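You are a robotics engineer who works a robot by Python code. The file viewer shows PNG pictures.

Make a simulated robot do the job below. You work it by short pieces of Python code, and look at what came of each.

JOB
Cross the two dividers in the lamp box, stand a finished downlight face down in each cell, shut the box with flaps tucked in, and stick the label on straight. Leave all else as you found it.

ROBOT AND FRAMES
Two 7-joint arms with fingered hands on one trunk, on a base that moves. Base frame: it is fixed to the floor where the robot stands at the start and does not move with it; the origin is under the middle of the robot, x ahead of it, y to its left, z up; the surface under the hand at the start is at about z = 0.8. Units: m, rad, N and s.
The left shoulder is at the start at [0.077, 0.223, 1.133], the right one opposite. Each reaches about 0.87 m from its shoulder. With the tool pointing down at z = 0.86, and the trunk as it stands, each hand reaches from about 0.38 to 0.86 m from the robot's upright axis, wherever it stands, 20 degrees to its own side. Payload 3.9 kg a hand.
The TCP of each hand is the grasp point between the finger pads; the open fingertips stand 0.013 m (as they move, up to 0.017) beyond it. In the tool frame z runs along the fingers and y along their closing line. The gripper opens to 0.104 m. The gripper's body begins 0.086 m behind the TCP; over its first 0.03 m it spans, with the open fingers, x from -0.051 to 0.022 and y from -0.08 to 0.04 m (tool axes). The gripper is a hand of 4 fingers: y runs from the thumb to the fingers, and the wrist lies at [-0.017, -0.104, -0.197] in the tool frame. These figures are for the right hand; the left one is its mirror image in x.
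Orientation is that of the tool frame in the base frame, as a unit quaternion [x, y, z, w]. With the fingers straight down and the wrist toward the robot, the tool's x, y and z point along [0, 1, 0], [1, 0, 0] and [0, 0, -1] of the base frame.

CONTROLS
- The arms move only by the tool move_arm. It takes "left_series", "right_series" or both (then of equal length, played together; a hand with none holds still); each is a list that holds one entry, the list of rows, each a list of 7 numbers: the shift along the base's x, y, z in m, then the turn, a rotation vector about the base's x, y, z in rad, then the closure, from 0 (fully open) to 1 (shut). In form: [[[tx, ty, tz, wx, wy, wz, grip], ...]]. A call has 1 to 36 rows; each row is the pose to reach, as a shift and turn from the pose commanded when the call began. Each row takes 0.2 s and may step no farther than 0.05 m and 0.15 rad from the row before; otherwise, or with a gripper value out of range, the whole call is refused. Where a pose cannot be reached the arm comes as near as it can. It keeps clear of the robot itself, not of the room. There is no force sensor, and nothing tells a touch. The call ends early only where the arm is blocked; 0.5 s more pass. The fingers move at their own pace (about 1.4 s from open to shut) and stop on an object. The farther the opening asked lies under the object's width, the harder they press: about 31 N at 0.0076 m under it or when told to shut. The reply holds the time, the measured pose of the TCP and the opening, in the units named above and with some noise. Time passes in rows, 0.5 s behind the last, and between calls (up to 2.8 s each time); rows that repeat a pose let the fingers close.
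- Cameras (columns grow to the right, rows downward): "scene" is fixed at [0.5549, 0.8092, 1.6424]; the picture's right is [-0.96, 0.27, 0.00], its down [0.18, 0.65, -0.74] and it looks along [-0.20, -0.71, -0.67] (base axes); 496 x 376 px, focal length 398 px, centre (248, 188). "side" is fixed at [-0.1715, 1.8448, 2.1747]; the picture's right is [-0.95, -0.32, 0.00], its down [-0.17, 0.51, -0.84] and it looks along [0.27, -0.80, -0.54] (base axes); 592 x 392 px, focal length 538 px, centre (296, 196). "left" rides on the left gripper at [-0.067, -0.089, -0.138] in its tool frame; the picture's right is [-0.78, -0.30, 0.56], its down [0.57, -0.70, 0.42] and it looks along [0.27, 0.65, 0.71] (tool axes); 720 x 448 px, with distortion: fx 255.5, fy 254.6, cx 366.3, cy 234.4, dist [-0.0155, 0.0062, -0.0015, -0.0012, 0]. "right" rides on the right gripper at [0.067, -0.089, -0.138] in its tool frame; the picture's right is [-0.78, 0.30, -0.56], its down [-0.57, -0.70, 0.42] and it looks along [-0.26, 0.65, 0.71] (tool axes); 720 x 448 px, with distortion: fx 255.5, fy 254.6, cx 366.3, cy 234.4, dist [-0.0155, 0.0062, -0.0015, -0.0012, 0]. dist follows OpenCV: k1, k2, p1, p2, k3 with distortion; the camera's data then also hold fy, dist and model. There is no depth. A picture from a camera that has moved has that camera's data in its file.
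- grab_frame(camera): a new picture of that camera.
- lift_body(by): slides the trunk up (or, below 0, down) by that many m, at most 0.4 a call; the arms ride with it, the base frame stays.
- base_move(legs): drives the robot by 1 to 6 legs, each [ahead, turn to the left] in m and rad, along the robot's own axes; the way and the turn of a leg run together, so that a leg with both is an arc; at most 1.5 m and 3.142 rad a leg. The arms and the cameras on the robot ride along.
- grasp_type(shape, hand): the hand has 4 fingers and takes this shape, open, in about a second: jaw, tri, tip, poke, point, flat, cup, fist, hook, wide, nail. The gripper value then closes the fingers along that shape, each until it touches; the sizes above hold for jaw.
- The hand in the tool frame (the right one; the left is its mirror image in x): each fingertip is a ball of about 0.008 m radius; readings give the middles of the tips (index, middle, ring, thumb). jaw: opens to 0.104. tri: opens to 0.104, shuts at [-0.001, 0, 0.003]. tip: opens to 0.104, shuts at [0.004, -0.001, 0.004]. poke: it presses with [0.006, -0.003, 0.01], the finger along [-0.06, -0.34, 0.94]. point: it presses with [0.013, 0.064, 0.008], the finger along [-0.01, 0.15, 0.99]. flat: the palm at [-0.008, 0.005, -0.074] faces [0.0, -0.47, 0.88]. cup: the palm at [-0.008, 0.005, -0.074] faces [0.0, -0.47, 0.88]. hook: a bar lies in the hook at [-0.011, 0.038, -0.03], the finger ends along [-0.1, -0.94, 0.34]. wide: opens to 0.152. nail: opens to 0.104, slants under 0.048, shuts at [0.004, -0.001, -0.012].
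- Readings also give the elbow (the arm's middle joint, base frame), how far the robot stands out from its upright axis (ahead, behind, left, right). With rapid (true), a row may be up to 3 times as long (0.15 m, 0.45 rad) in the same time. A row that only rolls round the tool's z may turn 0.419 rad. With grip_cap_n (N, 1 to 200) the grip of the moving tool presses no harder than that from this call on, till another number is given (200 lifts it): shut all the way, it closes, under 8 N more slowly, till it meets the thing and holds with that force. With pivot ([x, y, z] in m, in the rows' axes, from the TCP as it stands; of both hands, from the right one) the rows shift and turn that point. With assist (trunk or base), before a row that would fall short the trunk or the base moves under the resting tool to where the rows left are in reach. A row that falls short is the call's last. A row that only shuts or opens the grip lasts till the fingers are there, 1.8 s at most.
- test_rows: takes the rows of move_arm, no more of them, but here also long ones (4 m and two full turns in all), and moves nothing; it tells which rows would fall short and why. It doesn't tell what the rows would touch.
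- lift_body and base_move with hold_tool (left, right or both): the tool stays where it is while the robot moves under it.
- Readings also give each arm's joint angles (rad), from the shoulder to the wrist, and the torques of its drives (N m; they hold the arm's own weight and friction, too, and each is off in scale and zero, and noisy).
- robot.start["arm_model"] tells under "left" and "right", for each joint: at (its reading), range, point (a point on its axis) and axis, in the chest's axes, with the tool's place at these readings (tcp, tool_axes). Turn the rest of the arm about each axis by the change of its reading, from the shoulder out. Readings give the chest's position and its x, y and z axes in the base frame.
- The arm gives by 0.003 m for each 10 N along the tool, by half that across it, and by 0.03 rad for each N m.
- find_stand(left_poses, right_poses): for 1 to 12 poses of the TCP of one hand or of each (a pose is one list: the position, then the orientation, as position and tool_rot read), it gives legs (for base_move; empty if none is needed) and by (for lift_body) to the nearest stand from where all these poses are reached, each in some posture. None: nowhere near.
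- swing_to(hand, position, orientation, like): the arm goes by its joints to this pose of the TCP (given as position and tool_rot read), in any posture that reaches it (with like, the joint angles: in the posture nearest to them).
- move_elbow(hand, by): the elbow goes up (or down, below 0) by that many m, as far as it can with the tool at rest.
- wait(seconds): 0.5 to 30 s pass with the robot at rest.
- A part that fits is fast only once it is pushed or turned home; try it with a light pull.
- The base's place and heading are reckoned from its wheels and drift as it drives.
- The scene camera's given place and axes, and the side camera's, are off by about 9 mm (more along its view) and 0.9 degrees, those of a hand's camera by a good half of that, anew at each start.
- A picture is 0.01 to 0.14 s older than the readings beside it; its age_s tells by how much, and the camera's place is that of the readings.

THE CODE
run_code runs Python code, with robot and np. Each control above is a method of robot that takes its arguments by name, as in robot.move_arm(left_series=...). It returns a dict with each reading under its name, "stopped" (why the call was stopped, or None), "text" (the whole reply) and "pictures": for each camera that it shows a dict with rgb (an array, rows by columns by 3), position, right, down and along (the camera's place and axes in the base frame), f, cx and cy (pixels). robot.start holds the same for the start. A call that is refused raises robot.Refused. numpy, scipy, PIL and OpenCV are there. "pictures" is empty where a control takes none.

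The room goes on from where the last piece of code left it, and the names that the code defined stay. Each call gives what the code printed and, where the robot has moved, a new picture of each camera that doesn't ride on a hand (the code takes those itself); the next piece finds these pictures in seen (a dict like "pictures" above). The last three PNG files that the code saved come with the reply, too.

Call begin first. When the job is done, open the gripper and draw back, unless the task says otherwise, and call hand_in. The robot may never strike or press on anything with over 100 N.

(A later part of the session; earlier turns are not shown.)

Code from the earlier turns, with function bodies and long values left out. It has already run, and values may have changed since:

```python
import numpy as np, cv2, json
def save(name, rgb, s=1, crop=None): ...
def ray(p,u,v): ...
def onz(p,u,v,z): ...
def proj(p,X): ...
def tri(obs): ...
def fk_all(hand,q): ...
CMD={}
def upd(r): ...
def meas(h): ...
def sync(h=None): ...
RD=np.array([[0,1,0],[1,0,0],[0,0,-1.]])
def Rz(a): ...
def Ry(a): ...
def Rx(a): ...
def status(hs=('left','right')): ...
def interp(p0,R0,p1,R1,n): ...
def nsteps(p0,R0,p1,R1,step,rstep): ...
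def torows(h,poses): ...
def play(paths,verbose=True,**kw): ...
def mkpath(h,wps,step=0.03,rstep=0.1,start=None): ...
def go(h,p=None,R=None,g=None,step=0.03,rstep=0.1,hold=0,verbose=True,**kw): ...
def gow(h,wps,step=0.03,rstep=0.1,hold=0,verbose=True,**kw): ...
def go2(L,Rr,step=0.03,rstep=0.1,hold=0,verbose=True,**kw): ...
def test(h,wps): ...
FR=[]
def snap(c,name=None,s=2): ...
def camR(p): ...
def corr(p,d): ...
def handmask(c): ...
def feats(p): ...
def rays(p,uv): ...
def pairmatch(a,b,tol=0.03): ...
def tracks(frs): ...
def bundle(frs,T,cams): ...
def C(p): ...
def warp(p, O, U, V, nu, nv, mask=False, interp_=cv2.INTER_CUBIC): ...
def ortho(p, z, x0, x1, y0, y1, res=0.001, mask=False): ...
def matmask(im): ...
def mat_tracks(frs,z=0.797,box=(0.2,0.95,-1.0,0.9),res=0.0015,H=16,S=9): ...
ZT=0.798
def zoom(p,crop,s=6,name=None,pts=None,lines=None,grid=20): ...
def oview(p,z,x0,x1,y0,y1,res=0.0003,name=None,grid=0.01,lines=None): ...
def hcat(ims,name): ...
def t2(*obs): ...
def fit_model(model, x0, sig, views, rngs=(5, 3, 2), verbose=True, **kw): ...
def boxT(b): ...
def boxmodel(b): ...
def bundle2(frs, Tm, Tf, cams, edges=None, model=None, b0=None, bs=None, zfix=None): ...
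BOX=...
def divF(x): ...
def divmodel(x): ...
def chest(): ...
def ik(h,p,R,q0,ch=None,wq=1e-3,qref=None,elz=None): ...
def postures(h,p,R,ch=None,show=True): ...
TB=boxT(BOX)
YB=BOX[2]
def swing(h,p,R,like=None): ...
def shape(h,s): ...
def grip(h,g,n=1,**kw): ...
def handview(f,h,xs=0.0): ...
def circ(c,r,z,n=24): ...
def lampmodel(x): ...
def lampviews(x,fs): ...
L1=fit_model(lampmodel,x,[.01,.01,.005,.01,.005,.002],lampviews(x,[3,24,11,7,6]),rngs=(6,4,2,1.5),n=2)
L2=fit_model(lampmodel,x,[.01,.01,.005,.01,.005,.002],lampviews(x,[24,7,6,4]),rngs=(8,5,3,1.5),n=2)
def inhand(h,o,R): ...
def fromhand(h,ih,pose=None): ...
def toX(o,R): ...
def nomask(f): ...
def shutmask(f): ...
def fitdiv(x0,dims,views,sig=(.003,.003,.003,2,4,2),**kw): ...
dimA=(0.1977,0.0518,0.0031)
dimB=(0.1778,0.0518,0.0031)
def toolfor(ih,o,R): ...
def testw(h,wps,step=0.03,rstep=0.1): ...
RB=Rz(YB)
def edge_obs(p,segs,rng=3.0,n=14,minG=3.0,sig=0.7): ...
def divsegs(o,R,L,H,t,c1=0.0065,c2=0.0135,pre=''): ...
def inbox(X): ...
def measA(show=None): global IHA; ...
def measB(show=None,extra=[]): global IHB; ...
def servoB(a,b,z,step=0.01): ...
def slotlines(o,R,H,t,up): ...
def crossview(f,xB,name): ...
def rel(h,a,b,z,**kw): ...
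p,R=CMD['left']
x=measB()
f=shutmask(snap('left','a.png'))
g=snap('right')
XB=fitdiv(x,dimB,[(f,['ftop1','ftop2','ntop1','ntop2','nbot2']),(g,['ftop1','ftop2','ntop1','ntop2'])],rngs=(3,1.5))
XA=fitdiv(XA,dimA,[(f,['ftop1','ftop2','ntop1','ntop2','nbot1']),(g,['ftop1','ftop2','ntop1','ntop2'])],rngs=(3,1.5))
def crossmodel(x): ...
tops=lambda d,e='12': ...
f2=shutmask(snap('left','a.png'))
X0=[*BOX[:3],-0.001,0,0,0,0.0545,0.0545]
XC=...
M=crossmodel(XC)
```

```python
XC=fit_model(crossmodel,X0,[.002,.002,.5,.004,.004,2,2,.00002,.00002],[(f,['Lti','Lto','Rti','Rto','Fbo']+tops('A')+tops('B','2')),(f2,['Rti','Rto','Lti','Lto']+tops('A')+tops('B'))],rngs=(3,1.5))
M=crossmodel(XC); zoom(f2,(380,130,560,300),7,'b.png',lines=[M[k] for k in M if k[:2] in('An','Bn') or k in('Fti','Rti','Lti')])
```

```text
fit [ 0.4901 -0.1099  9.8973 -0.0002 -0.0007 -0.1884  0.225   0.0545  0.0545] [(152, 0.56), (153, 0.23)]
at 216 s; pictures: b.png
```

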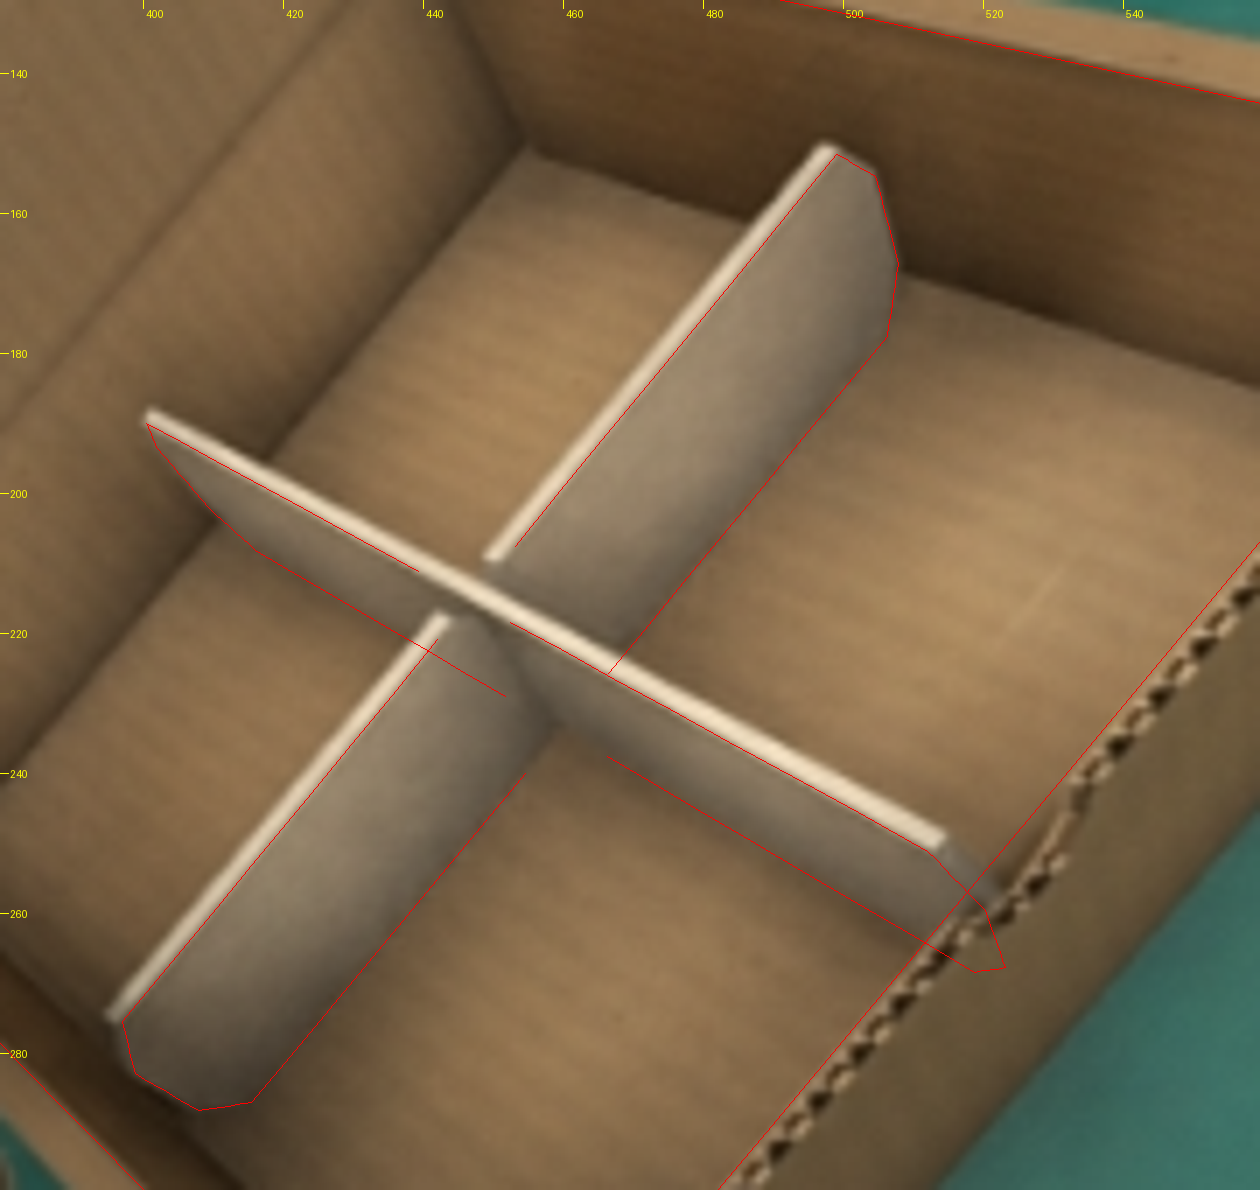

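```python
def hand_spheres(h,tf,tt,shape_='tri'):
    # tool-frame spheres (x,y,z,r); tf,tt = y of finger tips, thumb tip (abs)
    s=1 if h=='left' else -1; S=[]
    def chain(pts,rs,n=4):
        for i in range(len(pts)-1):
            for k in np.linspace(0,1,n): S.append([*(np.array(pts[i])*(1-k)+np.array(pts[i+1])*k),rs[i]*(1-k)+rs[i+1]*k])
    dip=np.interp(tf,[0.008,0.02,0.0435,0.06],[0.020,0.032,0.050,0.063]); pip=np.interp(tf,[0.008,0.02,0.0435,0.06],[0.033,0.041,0.050,0.058])
    fx=[(-0.0105,-0.013),(0.011,0.011),(0.033,0.036)]
    for i,(xt,xm) in enumerate(fx):
        folded=(shape_=='tri' and i==2) or (shape_=='tip' and i>0)
        dz=-0.004 if i==2 else 0
        if folded: chain([(s*xm,0.032,-0.08),(s*(xt),0.022,-0.038+dz),(s*(xt-0.002),-0.002,-0.037+dz),(s*(xt-0.003),-0.006,-0.052)],[0.012,0.011,0.009,0.008])
        else: chain([(s*xm,0.032,-0.08),(s*(xt+xm)/2,pip,-0.036+dz),(s*xt,dip,-0.010+dz),(s*xt,tf,0.004+dz)],[0.012,0.011,0.0095,0.0085])
    ip=np.interp(tt,[0.008,0.02,0.0435,0.06],[0.018,0.030,0.0475,0.058]); mp=np.interp(tt,[0.008,0.02,0.0435,0.06],[0.030,0.036,0.044,0.05])
    chain([(0,-0.026,-0.098),(0,-mp,-0.05),(0,-ip,-0.015),(0,-tt,0.003)],[0.016,0.013,0.0095,0.0085])
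    for x in(-0.008,0.015,0.035): chain([(s*x,0.028,-0.083),(s*x,-0.06,-0.13)],[0.014,0.016],6)
    chain([(s*0.017,-0.07,-0.152),(s*0.017,-0.104,-0.197)],[0.04,0.052])
    chain([(-s*0.067,-0.089,-0.138),(-s*0.075,-0.105,-0.158)],[0.022,0.022])
    return np.array(S)
def sdbox(Pn,lo,hi):
    c=(np.array(lo)+hi)/2; e=(np.array(hi)-lo)/2; q=abs(Pn-c)-e
    return np.linalg.norm(np.maximum(q,0),axis=1)+np.minimum(q.max(1),0)
OBS={'front':([-0.098,-0.115,0],[-0.095,0.115,0.072]),'back':([0.095,-0.115,0],[0.098,0.115,0.072]),'lid':([0.095,-0.162,0.072],[0.098,0.162,0.325]),'left':([-0.098,0.106,0],[0.098,0.115,0.072]),'right':([-0.098,-0.115,0],[0.098,-0.106,0.072]),'A':([-0.0017,-0.0995,0],[0.0013,0.098,0.0545]),'B':([-0.089,-0.0022,0],[0.089,0.0008,0.0545])}
def lampgrasp(h,yaw,tx,ty,depth):
    # tool pose relative to the lamp's top centre (axes of the box)
    R=Rz(yaw)@Ry(-tx)@Rx(ty)@RD
    p=np.array([0,0,-depth])-R@np.array([0,-0.0007,0.0035])
    return p,R
def clearance(h,ca,cb,yaw,tx,ty,depth,shape_='tri',op=0.002,detail=False):
    p,R=lampgrasp(h,yaw,tx,ty,depth); tf=0.038 if shape_=='tri' else 0.039
    S=hand_spheres(h,tf+op,0.0395+op,shape_); Pn=S[:,:3]@R.T+p+[ca,cb,0.046]
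    d={k:(sdbox(Pn,*v)-S[:,3]).min() for k,v in OBS.items()}
    d['flange']=min(0.095-abs(ca),0.106-abs(cb),abs(ca)-0.0017,abs(cb)-0.0022)-0.041
    return d if detail else min(d.values())
from scipy.optimize import differential_evolution
for nm,h,sa,sb,yr in(('FL','left',-1,1,(-90,-20)),('BR','left',1,-1,(-90,-20))):
    for sh in('tri','tip'):
        for lean in(0.01,12):
            r=differential_evolution(lambda x:-clearance(h,sa*x[0],sb*x[1],x[2],x[3],x[4],0.008,sh)+1e-5*(abs(x[3])+abs(x[4])),[(0.042,0.055),(0.043,0.066),yr,(-lean/2,lean/2),(-lean*1.5,lean*1.5)],seed=1,maxiter=30,popsize=8,polish=False)
            x=r.x; print(nm,sh,x,{k:round(v*1000,1) for k,v in clearance(h,sa*x[0],sb*x[1],*x[2:],0.008,sh,detail=True).items() if v<0.02})
```

```text
FL tri [  0.0515   0.0574 -52.8278   0.0022   0.0054] {'front': np.float64(6.0), 'left': np.float64(2.5), 'A': np.float64(2.5), 'B': np.float64(2.5), 'flange': np.float64(2.5)}
FL tri [  0.0506   0.0587 -52.3403   1.6966   6.482 ] {'front': np.float64(2.9), 'left': np.float64(2.8), 'A': np.float64(2.8), 'B': np.float64(3.2), 'flange': np.float64(3.4)}
FL tip [  0.048    0.0581 -45.8072   0.0005   0.0024] {'front': np.float64(5.3), 'left': np.float64(5.4), 'A': np.float64(10.4), 'B': np.float64(5.5), 'flange': np.float64(5.3)}
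FL tip [  0.0483   0.0589 -44.9013  -2.7412  -1.0762] {'front': np.float64(6.0), 'left': np.float64(5.8), 'A': np.float64(8.9), 'B': np.float64(5.7), 'flange': np.float64(5.6)}
BR tri [  0.042    0.0498 -69.9819  -0.005   -0.0123] {'back': np.float64(7.3), 'lid': np.float64(-4.1), 'right': np.float64(-4.1), 'A': np.float64(15.8), 'B': np.float64(-4.1), 'flange': np.float64(-0.7)}
BR tri [  0.0455   0.0485 -49.5198   5.7822   6.8732] {'back': np.float64(2.9), 'lid': np.float64(2.5), 'right': np.float64(2.5), 'A': np.float64(2.6), 'B': np.float64(2.6), 'flange': np.float64(2.8)}
BR tip [  0.042    0.0495 -69.4818  -0.0038  -0.0116] {'back': np.float64(7.2), 'lid': np.float64(-4.2), 'right': np.float64(-4.3), 'A': np.float64(15.4), 'B': np.float64(-4.2), 'flange': np.float64(-0.7)}
BR tip [  0.0495   0.0467 -46.4825   5.9927  11.383 ] {'back': np.float64(12.7), 'lid': np.float64(3.8), 'right': np.float64(3.4), 'A': np.float64(3.4), 'B': np.float64(3.5), 'flange': np.float64(3.5)}
at 216 s; pictures: none, as the robot has not moved
```

```python
r=differential_evolution(lambda x:-clearance('left',x[0],-x[1],x[2],x[3],x[4],0.010,'tri')+2e-5*(abs(x[3])+abs(x[4])),[(0.042,0.055),(0.043,0.066),(-90,-20),(-5,5),(-20,20)],seed=1,maxiter=60,popsize=10,polish=False)
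GB=r.x; print(GB,{k:round(float(v)*1000,1) for k,v in clearance('left',GB[0],-GB[1],*GB[2:],0.010,'tri',detail=True).items() if v<0.02})
top1=np.array([L1[0],L1[1],0.841])
pg,Rg=lampgrasp('left',-15,GB[3],GB[4],0.010)
gow('left',[([0.47,0.15,1.0],Rz(-15)@RD,0.15),(top1+pg+[0,0,0.10],Rg,0.15),(top1+pg+[0,0,0.04],Rg,0.15)],hold=2)
f=snap('left'); x=L1.copy()
zoom(f,(250,150,550,420),4,'a.png',lines=[circ(x,x[2],x[3],36),circ(x,x[4],x[5],36)])
```

```text
[  0.0458   0.0479 -49.1862   4.902    7.8145] {'back': 2.4, 'lid': 2.4, 'right': 2.4, 'A': 2.4, 'B': 2.5, 'flange': 3.1}
left p [0.5405 0.3236 0.8755] err [0.1577 0.2576 0.9854] rerr [ 0.  -0.1 -0. ] w 0.0877 q [-0.08  0.6  -0.19  1.92  0.38 -0.96  0.08] el [0.07 0.38 1.04]
t 221.2 base [0.0013, 0.0008, -0.004] chest z 1.2814 stopped None
frame 53 left
at 222 s; pictures: scene, side, a.png
```

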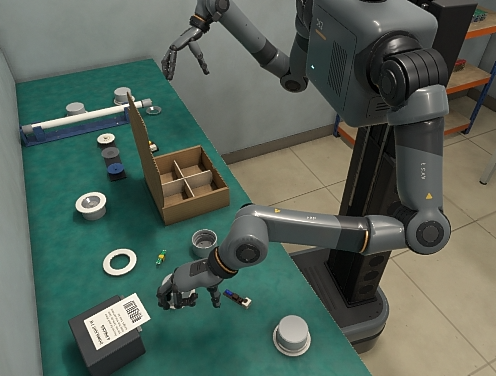

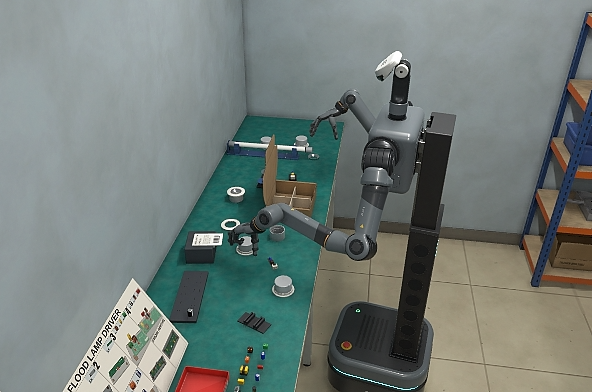

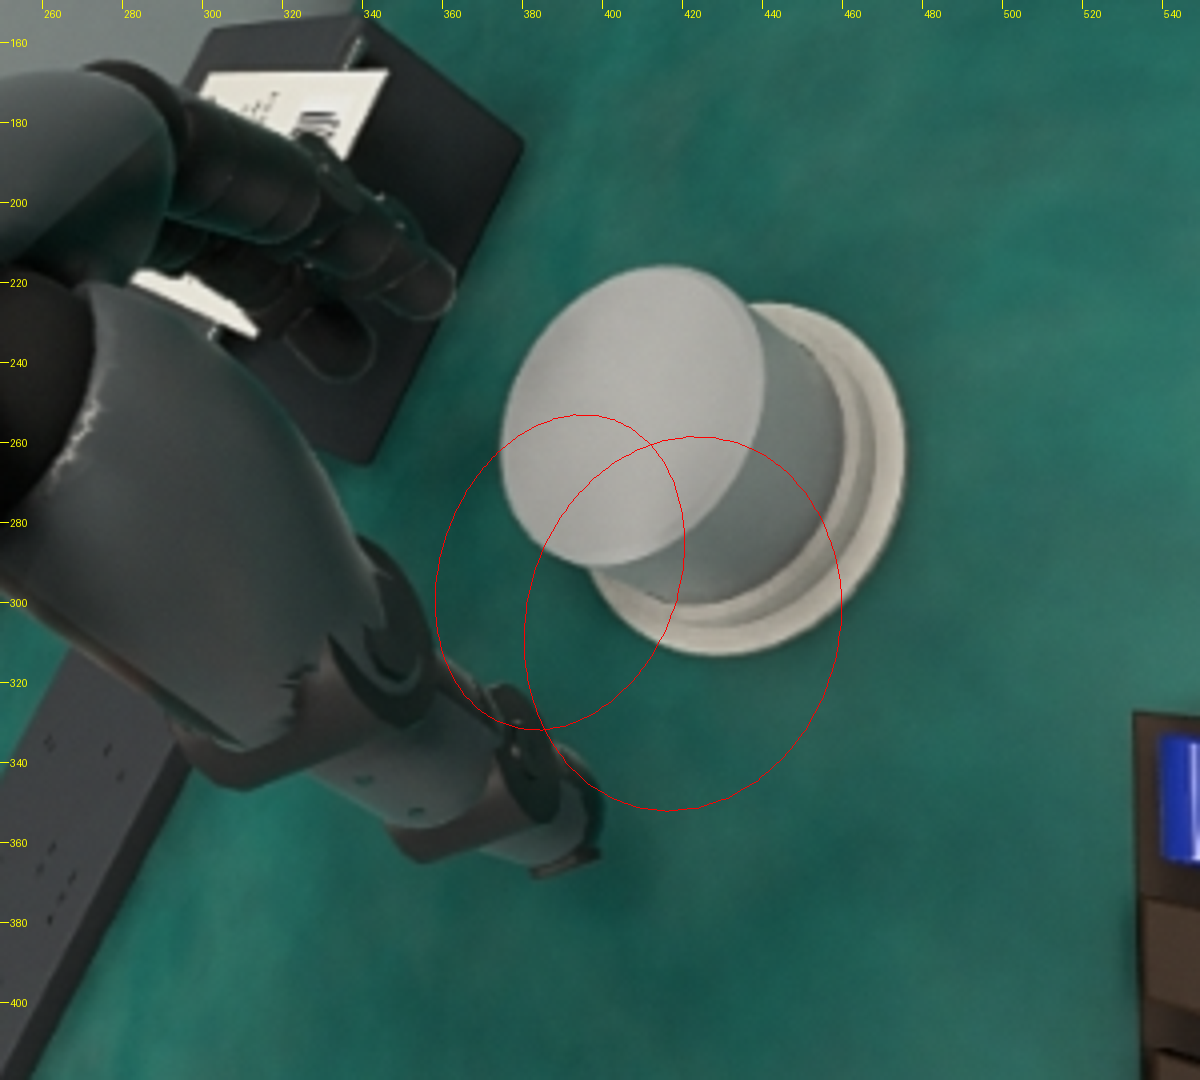

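```python
ls=[circ(x,x[2],x[3],36) for x in(L1,L2)]+[circ(x,x[4],x[5],36) for x in(L1,L2)]
upd(robot.wait(seconds=1)); f3=snap('left')
hcat([zoom(52,(190,330,330,448),5,lines=ls),zoom(snap('side'),(180,190,330,320),5)],'a.png')
hcat([oview(3,ZT,0.35,0.80,0.0,0.50,0.0007,grid=0.05),oview(f3,ZT,0.35,0.80,0.0,0.50,0.0007,grid=0.05)],'b.png')
status()
```

```text
frame 54 left
frame 55 side
left p [0.5403 0.3232 0.8757] err [-0.0423 -0.1424  1.1854] rerr [ 0.  -0.1 -0. ] w 0.0877 q [-0.08  0.6  -0.19  1.92  0.38 -0.96  0.08] el [0.07 0.38 1.04]
right p [ 0.4193 -0.359   1.0579] err [-0.7  1.  -2.1] rerr [-0.   0.1  0. ] w 0.0956 q [-0.11  0.37  0.52  2.4   0.92 -1.74  0.19] el [ 0.06 -0.34  1.02]
t 224.9 base [0.0013, 0.0008, -0.004] chest z 1.2814 stopped None
at 226 s; pictures: scene, side, a.png, b.png
```

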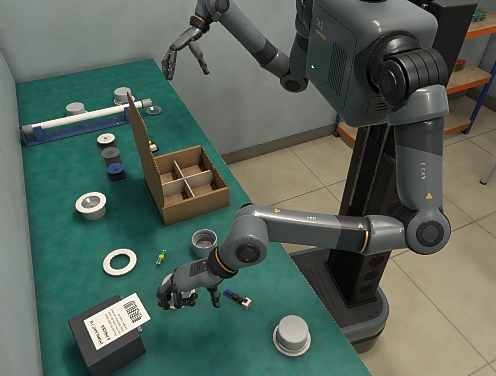

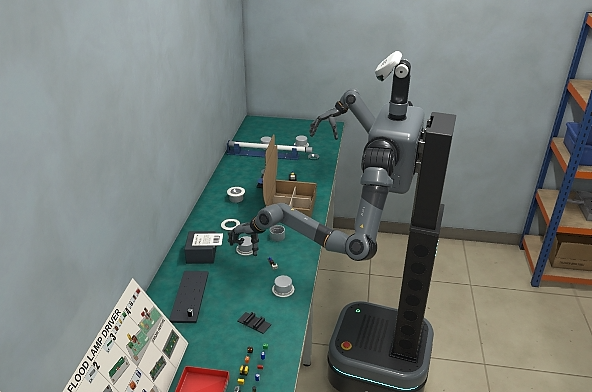

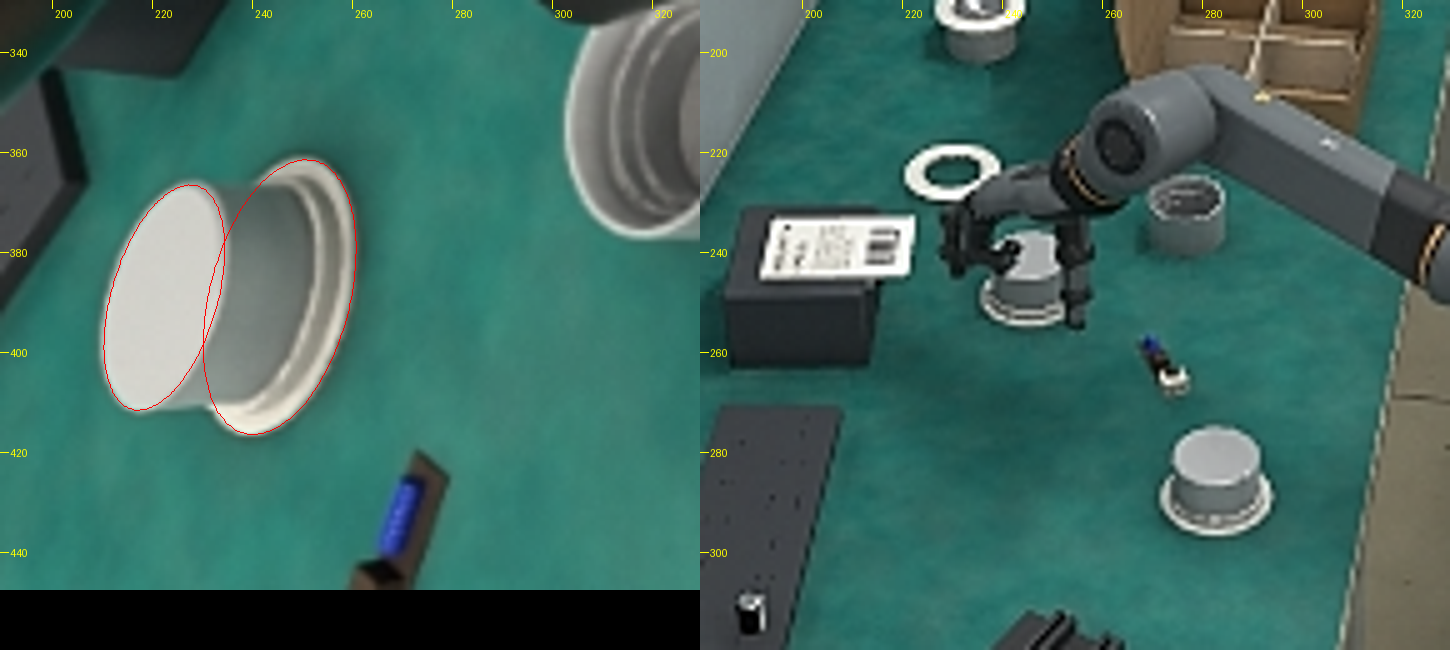

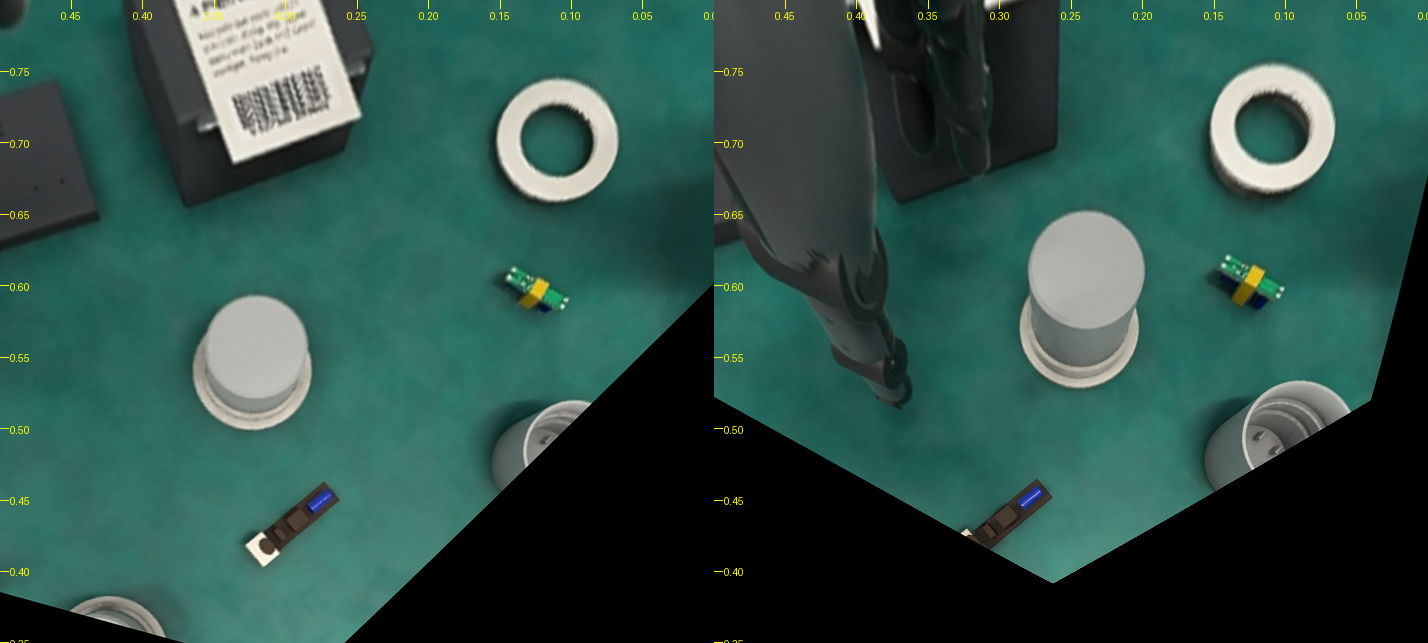

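```python
def findlamp(fs,xy,rngs=(8,5,3,1.5),zb=ZT):
    x=np.array([xy[0],xy[1],0.0313,zb+0.043,0.041,zb+0.0025])
    V=lampviews(x,fs)
    def mdl(y): return lampmodel([y[0],y[1],*x[2:]])
    y=fit_model(mdl,x[:2],[.02,.02],V,rngs=rngs,n=2); x[:2]=y; return x
def lampl(x): return [circ(x,x[2],x[3],36),circ(x,x[4],x[5],36)]
L1=findlamp([f3],[0.569,0.244])
top1=np.array([L1[0],L1[1],0.841])
gow('left',[(CMD['left'][0]+[0,0,0.02],),(top1+pg+[0,0,0.06],Rg,0.15),(top1+pg+[0,0,0.035],Rg,0.15)],hold=2)
f=snap('left'); x=findlamp([f],L1[:2]); print(x[:2]-L1[:2])
zoom(f,(250,150,550,420),4,'a.png',lines=lampl(L1))
```

```text
fit [0.5686 0.2449] [(72, 0.08)]
left p [0.5689 0.2448 0.8694] err [ 0.0537  0.4367 -0.1146] rerr [ 0.  0. -0.] w 0.0877 q [ 0.04  0.47 -0.34  1.85  0.19 -1.01  0.2 ] el [0.11 0.35 1.02]
t 229.4 base [0.0013, 0.0008, -0.004] chest z 1.2814 stopped None
frame 56 left
fit [0.5674 0.246 ] [(52, 0.26)]
[-0.0012  0.0011]
at 230 s; pictures: scene, side, a.png
```

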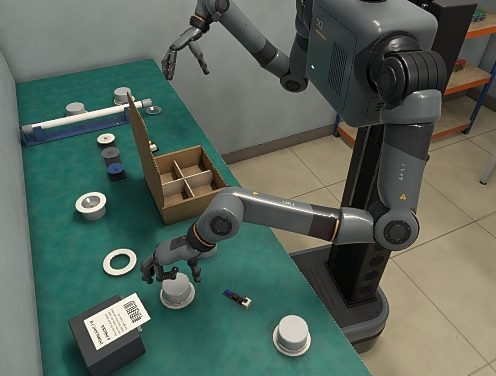

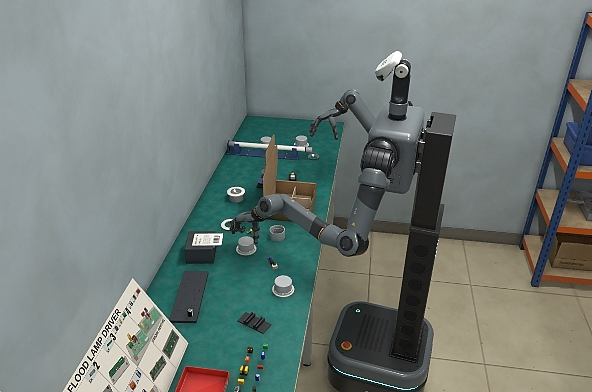

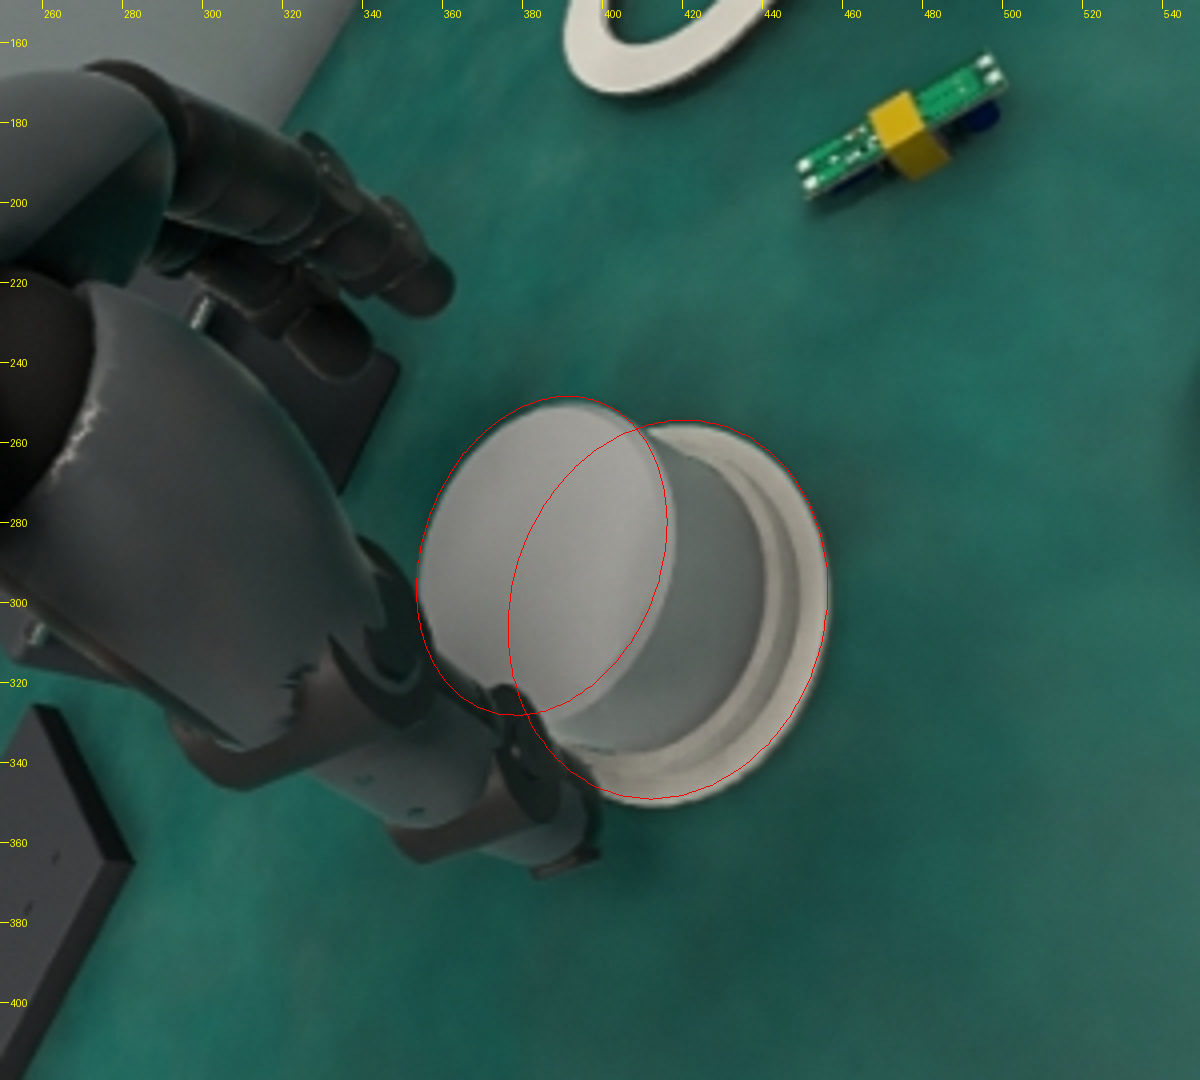

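```python
def lampF(x): return np.array(x[:3]),Rx(x[3])@Ry(x[4])
def lampsegs(o,R):
    M={}
    for nm,r,z in(('t',0.0313,0),('f',0.041,-0.0405)):
        c=circ((0,0),r/np.cos(np.pi/36*0.8),z,36)@R.T+o
        for i in range(36): M[nm+str(i)]=(c[i],c[i+1])
    return M
def gripmask(f):
    m=np.full((448,720),255,np.uint8); poly=np.array([(0,200),(280,158),(345,195),(372,225),(368,250),(335,265),(345,290),(385,310),(398,335),(385,352),(345,352),(300,345),(240,305),(130,448),(0,448)])
    if f['cam']=='right': poly=np.c_[732-poly[:,0],poly[:,1]+8]
    cv2.fillPoly(m,[poly.astype(np.int32)],0); f['mask']=m; return f
IHL={}
def measL(h,show=None,sig=(.003,.003,.003,4,4)):
    f=gripmask(snap(h)); o,R=fromhand(h,IHL[h]); n=R[:,2]
    x0=np.r_[o,np.degrees(np.arctan2(-n[1],n[2])),np.degrees(np.arcsin(n[0]))]
    x=fit_model(lambda x:lampsegs(*lampF(x)),x0,sig,lampviews(o,[f]),rngs=(5,3,1.5),n=2)
    IHL[h]=inhand(h,*lampF(x)); print('lamp in box mm',(inbox(x[:3])*1000).round(1),'tilt',x[3:].round(1),'in hand',(IHL[h][0]*1000).round(1))
    if show: zoom(f,(260,160,500,400) if h=='left' else (230,170,470,410),4,show,lines=list(lampsegs(*lampF(x)).values()))
    return x
top1=np.array([0.568,0.2455,0.841])
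go('left',top1+pg,Rg,step=0.01,hold=1)
grip('left',0.6,3,grip_cap_n=18)
IHL['left']=inhand('left',top1,np.eye(3)); x=measL('left')
go('left',CMD['left'][0]+[0,0,0.02],step=0.006,verbose=False)
go('left',CMD['left'][0]+[0,0,0.08],step=0.02,hold=1)
x=measL('left','a.png')
```

```text
left p [0.5684 0.2453 0.8338] err [ 0.1357  0.3635 -0.7146] rerr [ 0.1 -0.1 -0. ] w 0.0877 q [ 0.03  0.45 -0.36  1.76  0.16 -0.92  0.2 ] el [0.1  0.34 1.02]
t 233.3 base [0.0013, 0.0008, -0.004] chest z 1.2814 stopped None
g 0.6 w 0.0557 [[-0.0101, 0.0358, 0.0037], [0.0111, 0.0359, 0.0038], [0.0296, -0.0068, -0.0612], [0.0, -0.0373, 0.0035]]
frame 57 left
fit [ 0.5677  0.2449  0.8419 -0.658   0.5794] [(29, 0.03)]
lamp in box mm [137.1 336.2  43.9] tilt [-0.7  0.6] in hand [ 0.6 -0.1 -7.9]
left p [0.5687 0.2446 0.9351] err [ 0.4357 -0.3365  0.5854] rerr [ 0.  0. -0.] w 0.0547 q [ 0.09  0.52 -0.3   1.99  0.26 -1.18  0.2 ] el [0.13 0.36 1.03]
t 239.0 base [0.0013, 0.0008, -0.004] chest z 1.2814 stopped None
frame 58 left
fit [ 0.5666  0.2443  0.9409  1.4206 -1.9224] [(29, 0.03)]
lamp in box mm [136.  335.8 142.9] tilt [ 1.4 -1.9] in hand [-0.  -1.4 -6. ]
at 240 s; pictures: scene, side, a.png
```

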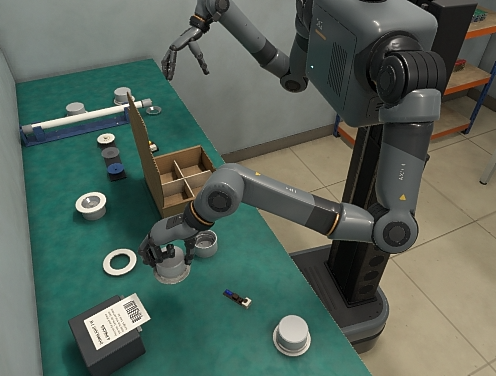

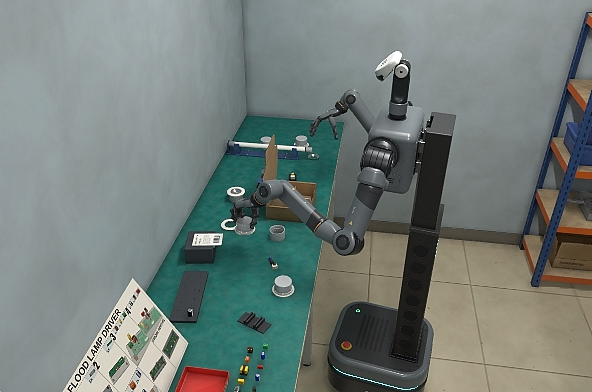

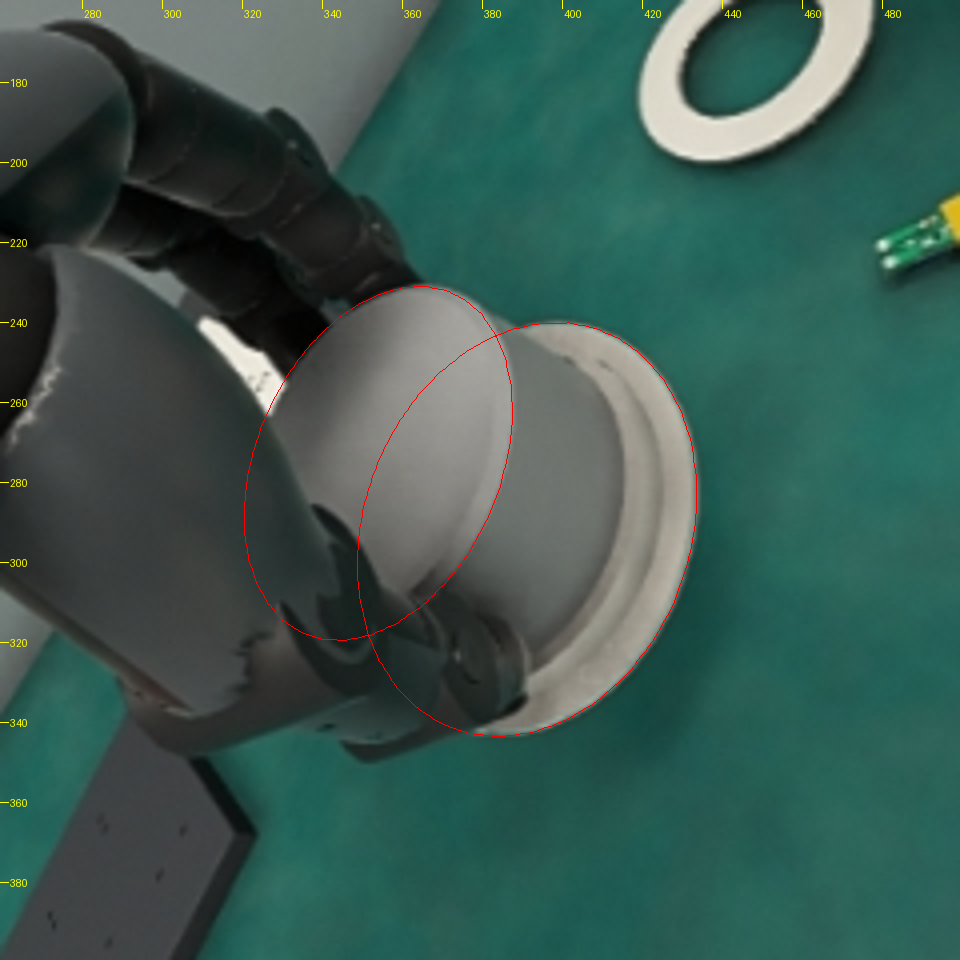

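```python
def campose(h,p,R):
    f=[f for f in FR if f['cam']==h][-1]; c=C(f); p0,R0=f['tool']; q=dict(c); T=R@R0.T
    q['position']=p+T@(c['position']-p0)
    for k in('right','down','along'): q[k]=T@c[k]
    return q
for p,R in(([0.48,0.0,0.96],Rz(50)@Ry(-60)@RD),([0.47,0.04,0.96],Rz(60)@Ry(-50)@RD),([0.46,0.05,0.95],Rz(70)@Ry(-50)@RD)):
    c=campose('right',np.array(p),R); L=np.array([0.48,0.15,1.07]); d=L-c['position']
    print(c['position'],proj(c,L),np.linalg.norm(d),np.degrees(np.arcsin(d[2]/np.linalg.norm(d)))); test('right',[(p,R)])
test('left',[([0.48,0.15,1.11],Rz(-20)@Rg)])
```

```text
[ 0.3207 -0.0797  0.9498] [[320.6314 136.5858]] 0.30429271219449056 23.26406049855251
every row is in reach
right fingertips at the last pose, as now bent (base frame): [[0.49, 0.031, 1.005], [0.51, 0.019, 1.01], [0.526, 0.001, 1.011], [0.461, -0.022, 0.908]]
[ 0.3273 -0.0655  0.9784] [[375.0237 145.2967]] 0.2796045614420204 19.133230803418183
every row is in reach
right fingertips at the last pose, as now bent (base frame): [[0.478, 0.079, 0.999], [0.5, 0.071, 1.003], [0.52, 0.056, 1.005], [0.451, 0.007, 0.913]]
[ 0.3378 -0.0787  0.9684] [[402.4204 157.3577]] 0.28787468640173824 20.676253277222884
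every row is in reach
right fingertips at the last pose, as now bent (base frame): [[0.462, 0.09, 0.989], [0.485, 0.085, 0.993], [0.506, 0.074, 0.995], [0.447, 0.014, 0.903]]
every row is in reach
left fingertips at the last pose, as now bent (base frame): [[0.504, 0.121, 1.108], [0.515, 0.139, 1.111], [0.484, 0.173, 1.177], [0.45, 0.171, 1.104]]
at 243 s; pictures: scene, side
```

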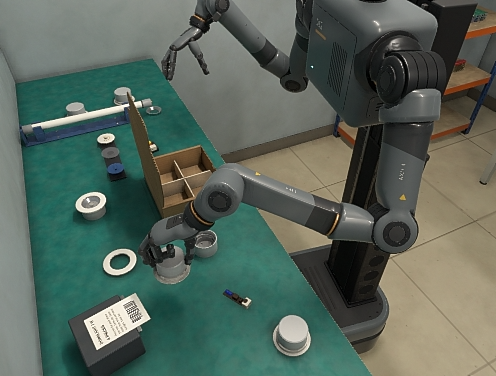

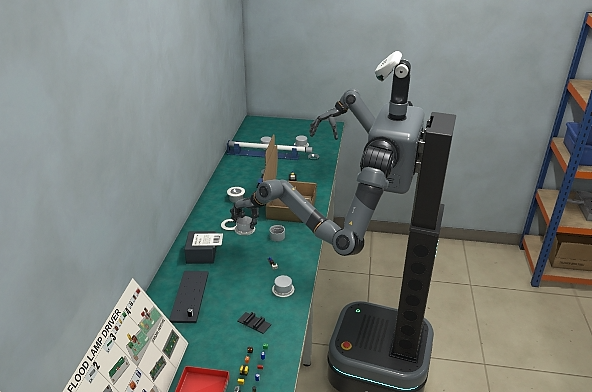

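```python
Rlook=Rz(50)@Ry(-60)@RD; plook=np.array([0.47,-0.01,0.97])
w=[([0.53,0.22,1.08],Rg),([0.48,0.15,1.16],Rz(-10)@Rg)]
if testw('left',w): gow('left',w,step=0.02)
w=[([0.46,-0.22,1.0],Rz(25)@Ry(-35)@RD,0.9),(plook,Rlook,0.9)]
if testw('right',w): gow('right',w,hold=1)
g=snap('right','a.png'); u,v=proj(C(g),fromhand('left',IHL['left'])[0]-[0,0,0.04])[0].astype(int); zoom(g,(u-60,v-60,u+60,v+50),8,'b.png')
```

```text
every row is in reach
left p [0.4811 0.1498 1.161 ] err [ 1.1 -0.2  1. ] rerr [-0.1 -0.2 -0. ] w 0.0547 q [ 0.44  0.5  -0.26  2.48  0.51 -1.92  0.35] el [0.23 0.34 1.07]
t 248.4 base [0.0013, 0.0008, -0.004] chest z 1.2814 stopped None
every row is in reach
right p [ 0.4683 -0.0102  0.9694] err [-1.7 -0.2 -0.6] rerr [0.2 0.  0.1] w 0.011 q [-0.1   0.68 -0.77  2.    0.25  0.27  0.14] el [ 0.06 -0.39  1.04]
t 254.2 base [0.0013, 0.0008, -0.004] chest z 1.282 stopped None
frame 59 right
at 254 s; pictures: scene, side, a.png, b.png
```

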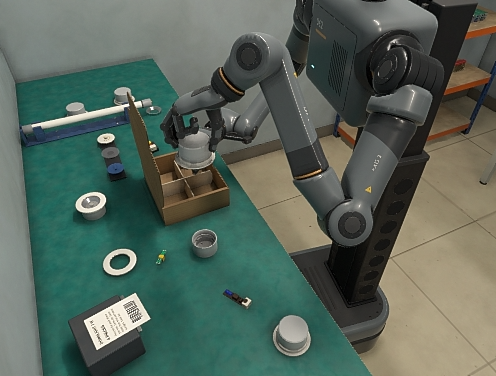

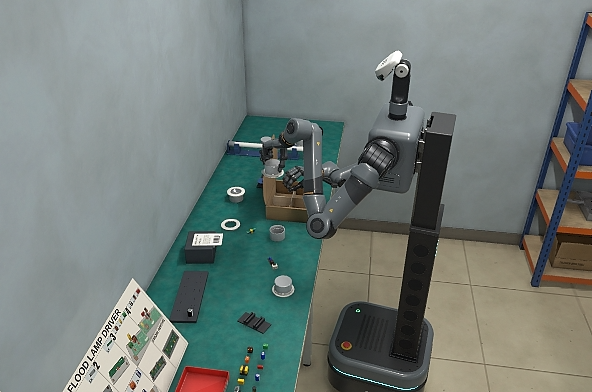

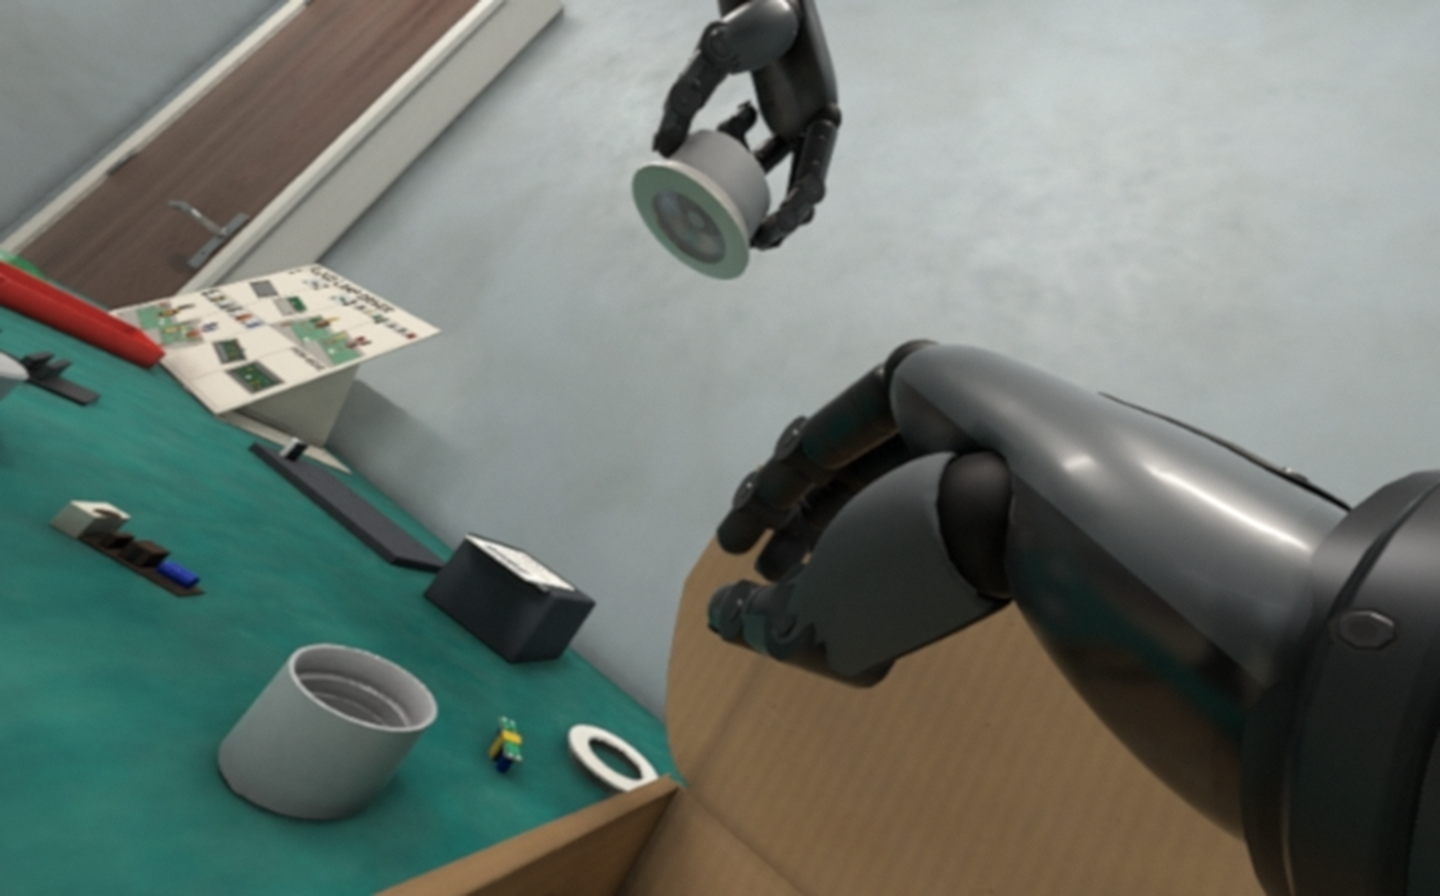

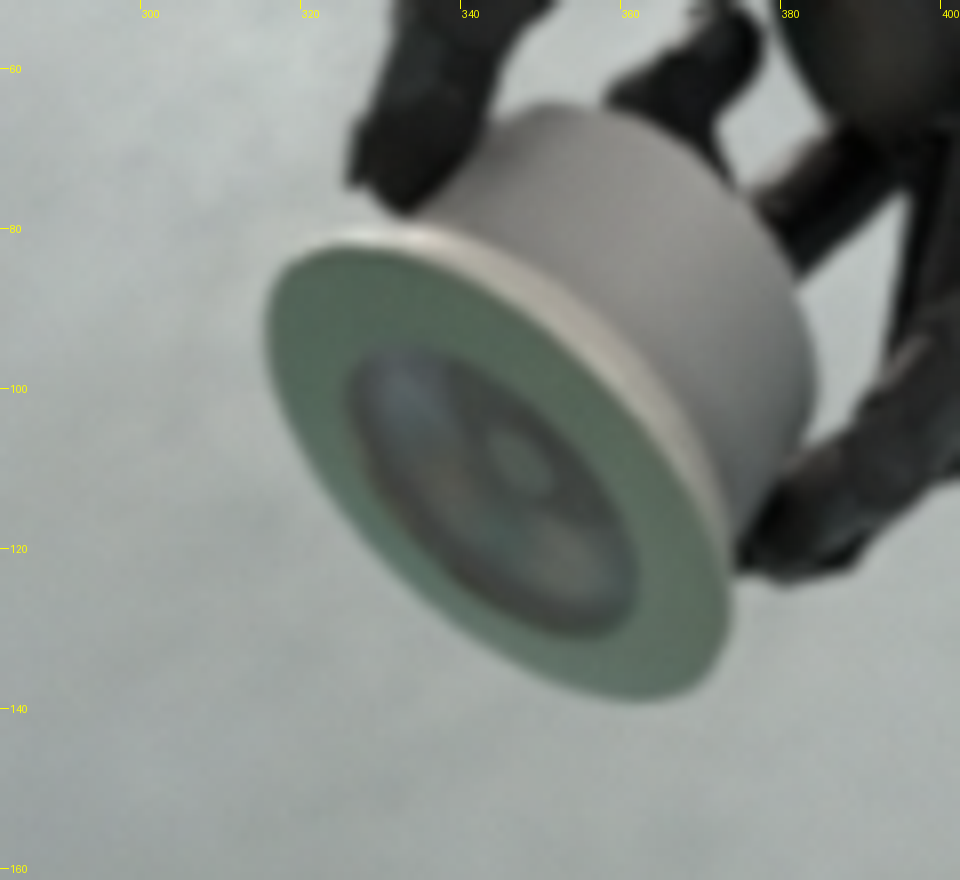

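```python
pobs=np.array([0.44,-0.36,1.02]); Robs=Rz(15)@Rx(20)@RD
gow('right',[([0.46,-0.22,1.0],Rz(25)@Ry(-35)@RD),(pobs,Robs)])
def lamptool(h,top,yaw,level=1.0):
    # tool pose that puts the held lamp upright with its top centre at top; yaw = heading of the tool's y
    o,Rl=IHL[h]; n=Rl[:,2]
    y=np.array([0,1.,0]); y=y-n*(y@n); y/=np.linalg.norm(y); Bt=np.stack([y,np.cross(n,y),n],1)
    R=Rz(yaw)@Bt.T; return np.array(top)-R@o,R
go('left',[0.48,0.12,1.02],Rz(-15)@Rg,step=0.02,hold=1); x=measL('left')
yw=YB+GB[2]
w=[lamptool('left',TB(0.0,0.03,0.15),yw),lamptool('left',TB(0.025,-GB[1],0.135),yw)]
if testw('left',w): gow('left',w,step=0.02,hold=1)
x=measL('left','a.png'); f=FR[-1]; M=crossmodel(XC); zoom(f,(250,100,720,448),3,'b.png',lines=[M[k] for k in M if 'top' in k or k in('Fti','Rti','Lti')])
```

```text
right p [ 0.4412 -0.3616  1.0186] err [ 1.2 -1.6 -1.4] rerr [ 0.1 -0.   0.2] w 0.0111 q [-0.84  1.63  0.54  2.15  1.9  -0.61  0.02] el [ 0.03 -0.51  1.32]
t 257.7 base [0.0013, 0.0008, -0.004] chest z 1.2784 stopped None
left p [0.4803 0.1205 1.0204] err [0.3 0.5 0.4] rerr [0.3 0.2 0. ] w 0.0539 q [ 0.13  0.54 -0.5   2.39  0.27 -1.48  0.27] el [0.13 0.36 1.03]
t 259.6 base [0.0013, 0.0008, -0.004] chest z 1.2786 stopped None
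frame 60 left
fit [ 0.4785  0.1208  1.0269 -0.1091 -1.9672] [(31, 0.03)]
lamp in box mm [ 28.  229.2 228.9] tilt [-0.1 -2. ] in hand [ 0.3 -1.2 -6.6]
every row is in reach
left p [ 0.5237 -0.1531  0.926 ] err [-0.6408  0.2185 -0.4703] rerr [-0.1  0.1  0.3] w 0.0539 q [ 0.7   0.17 -1.11  1.6   0.19 -1.2   0.66] el [0.28 0.22 1.07]
t 263.5 base [0.0013, 0.0008, -0.004] chest z 1.2815 stopped None
frame 61 left
fit [ 0.5225 -0.1514  0.9326 -0.2658 -0.1969] [(31, 0.03)]
lamp in box mm [ 25.  -46.5 134.6] tilt [-0.3 -0.2] in hand [ 1.4 -1.7 -6.5]
at 263 s; pictures: scene, side, a.png, b.png
```

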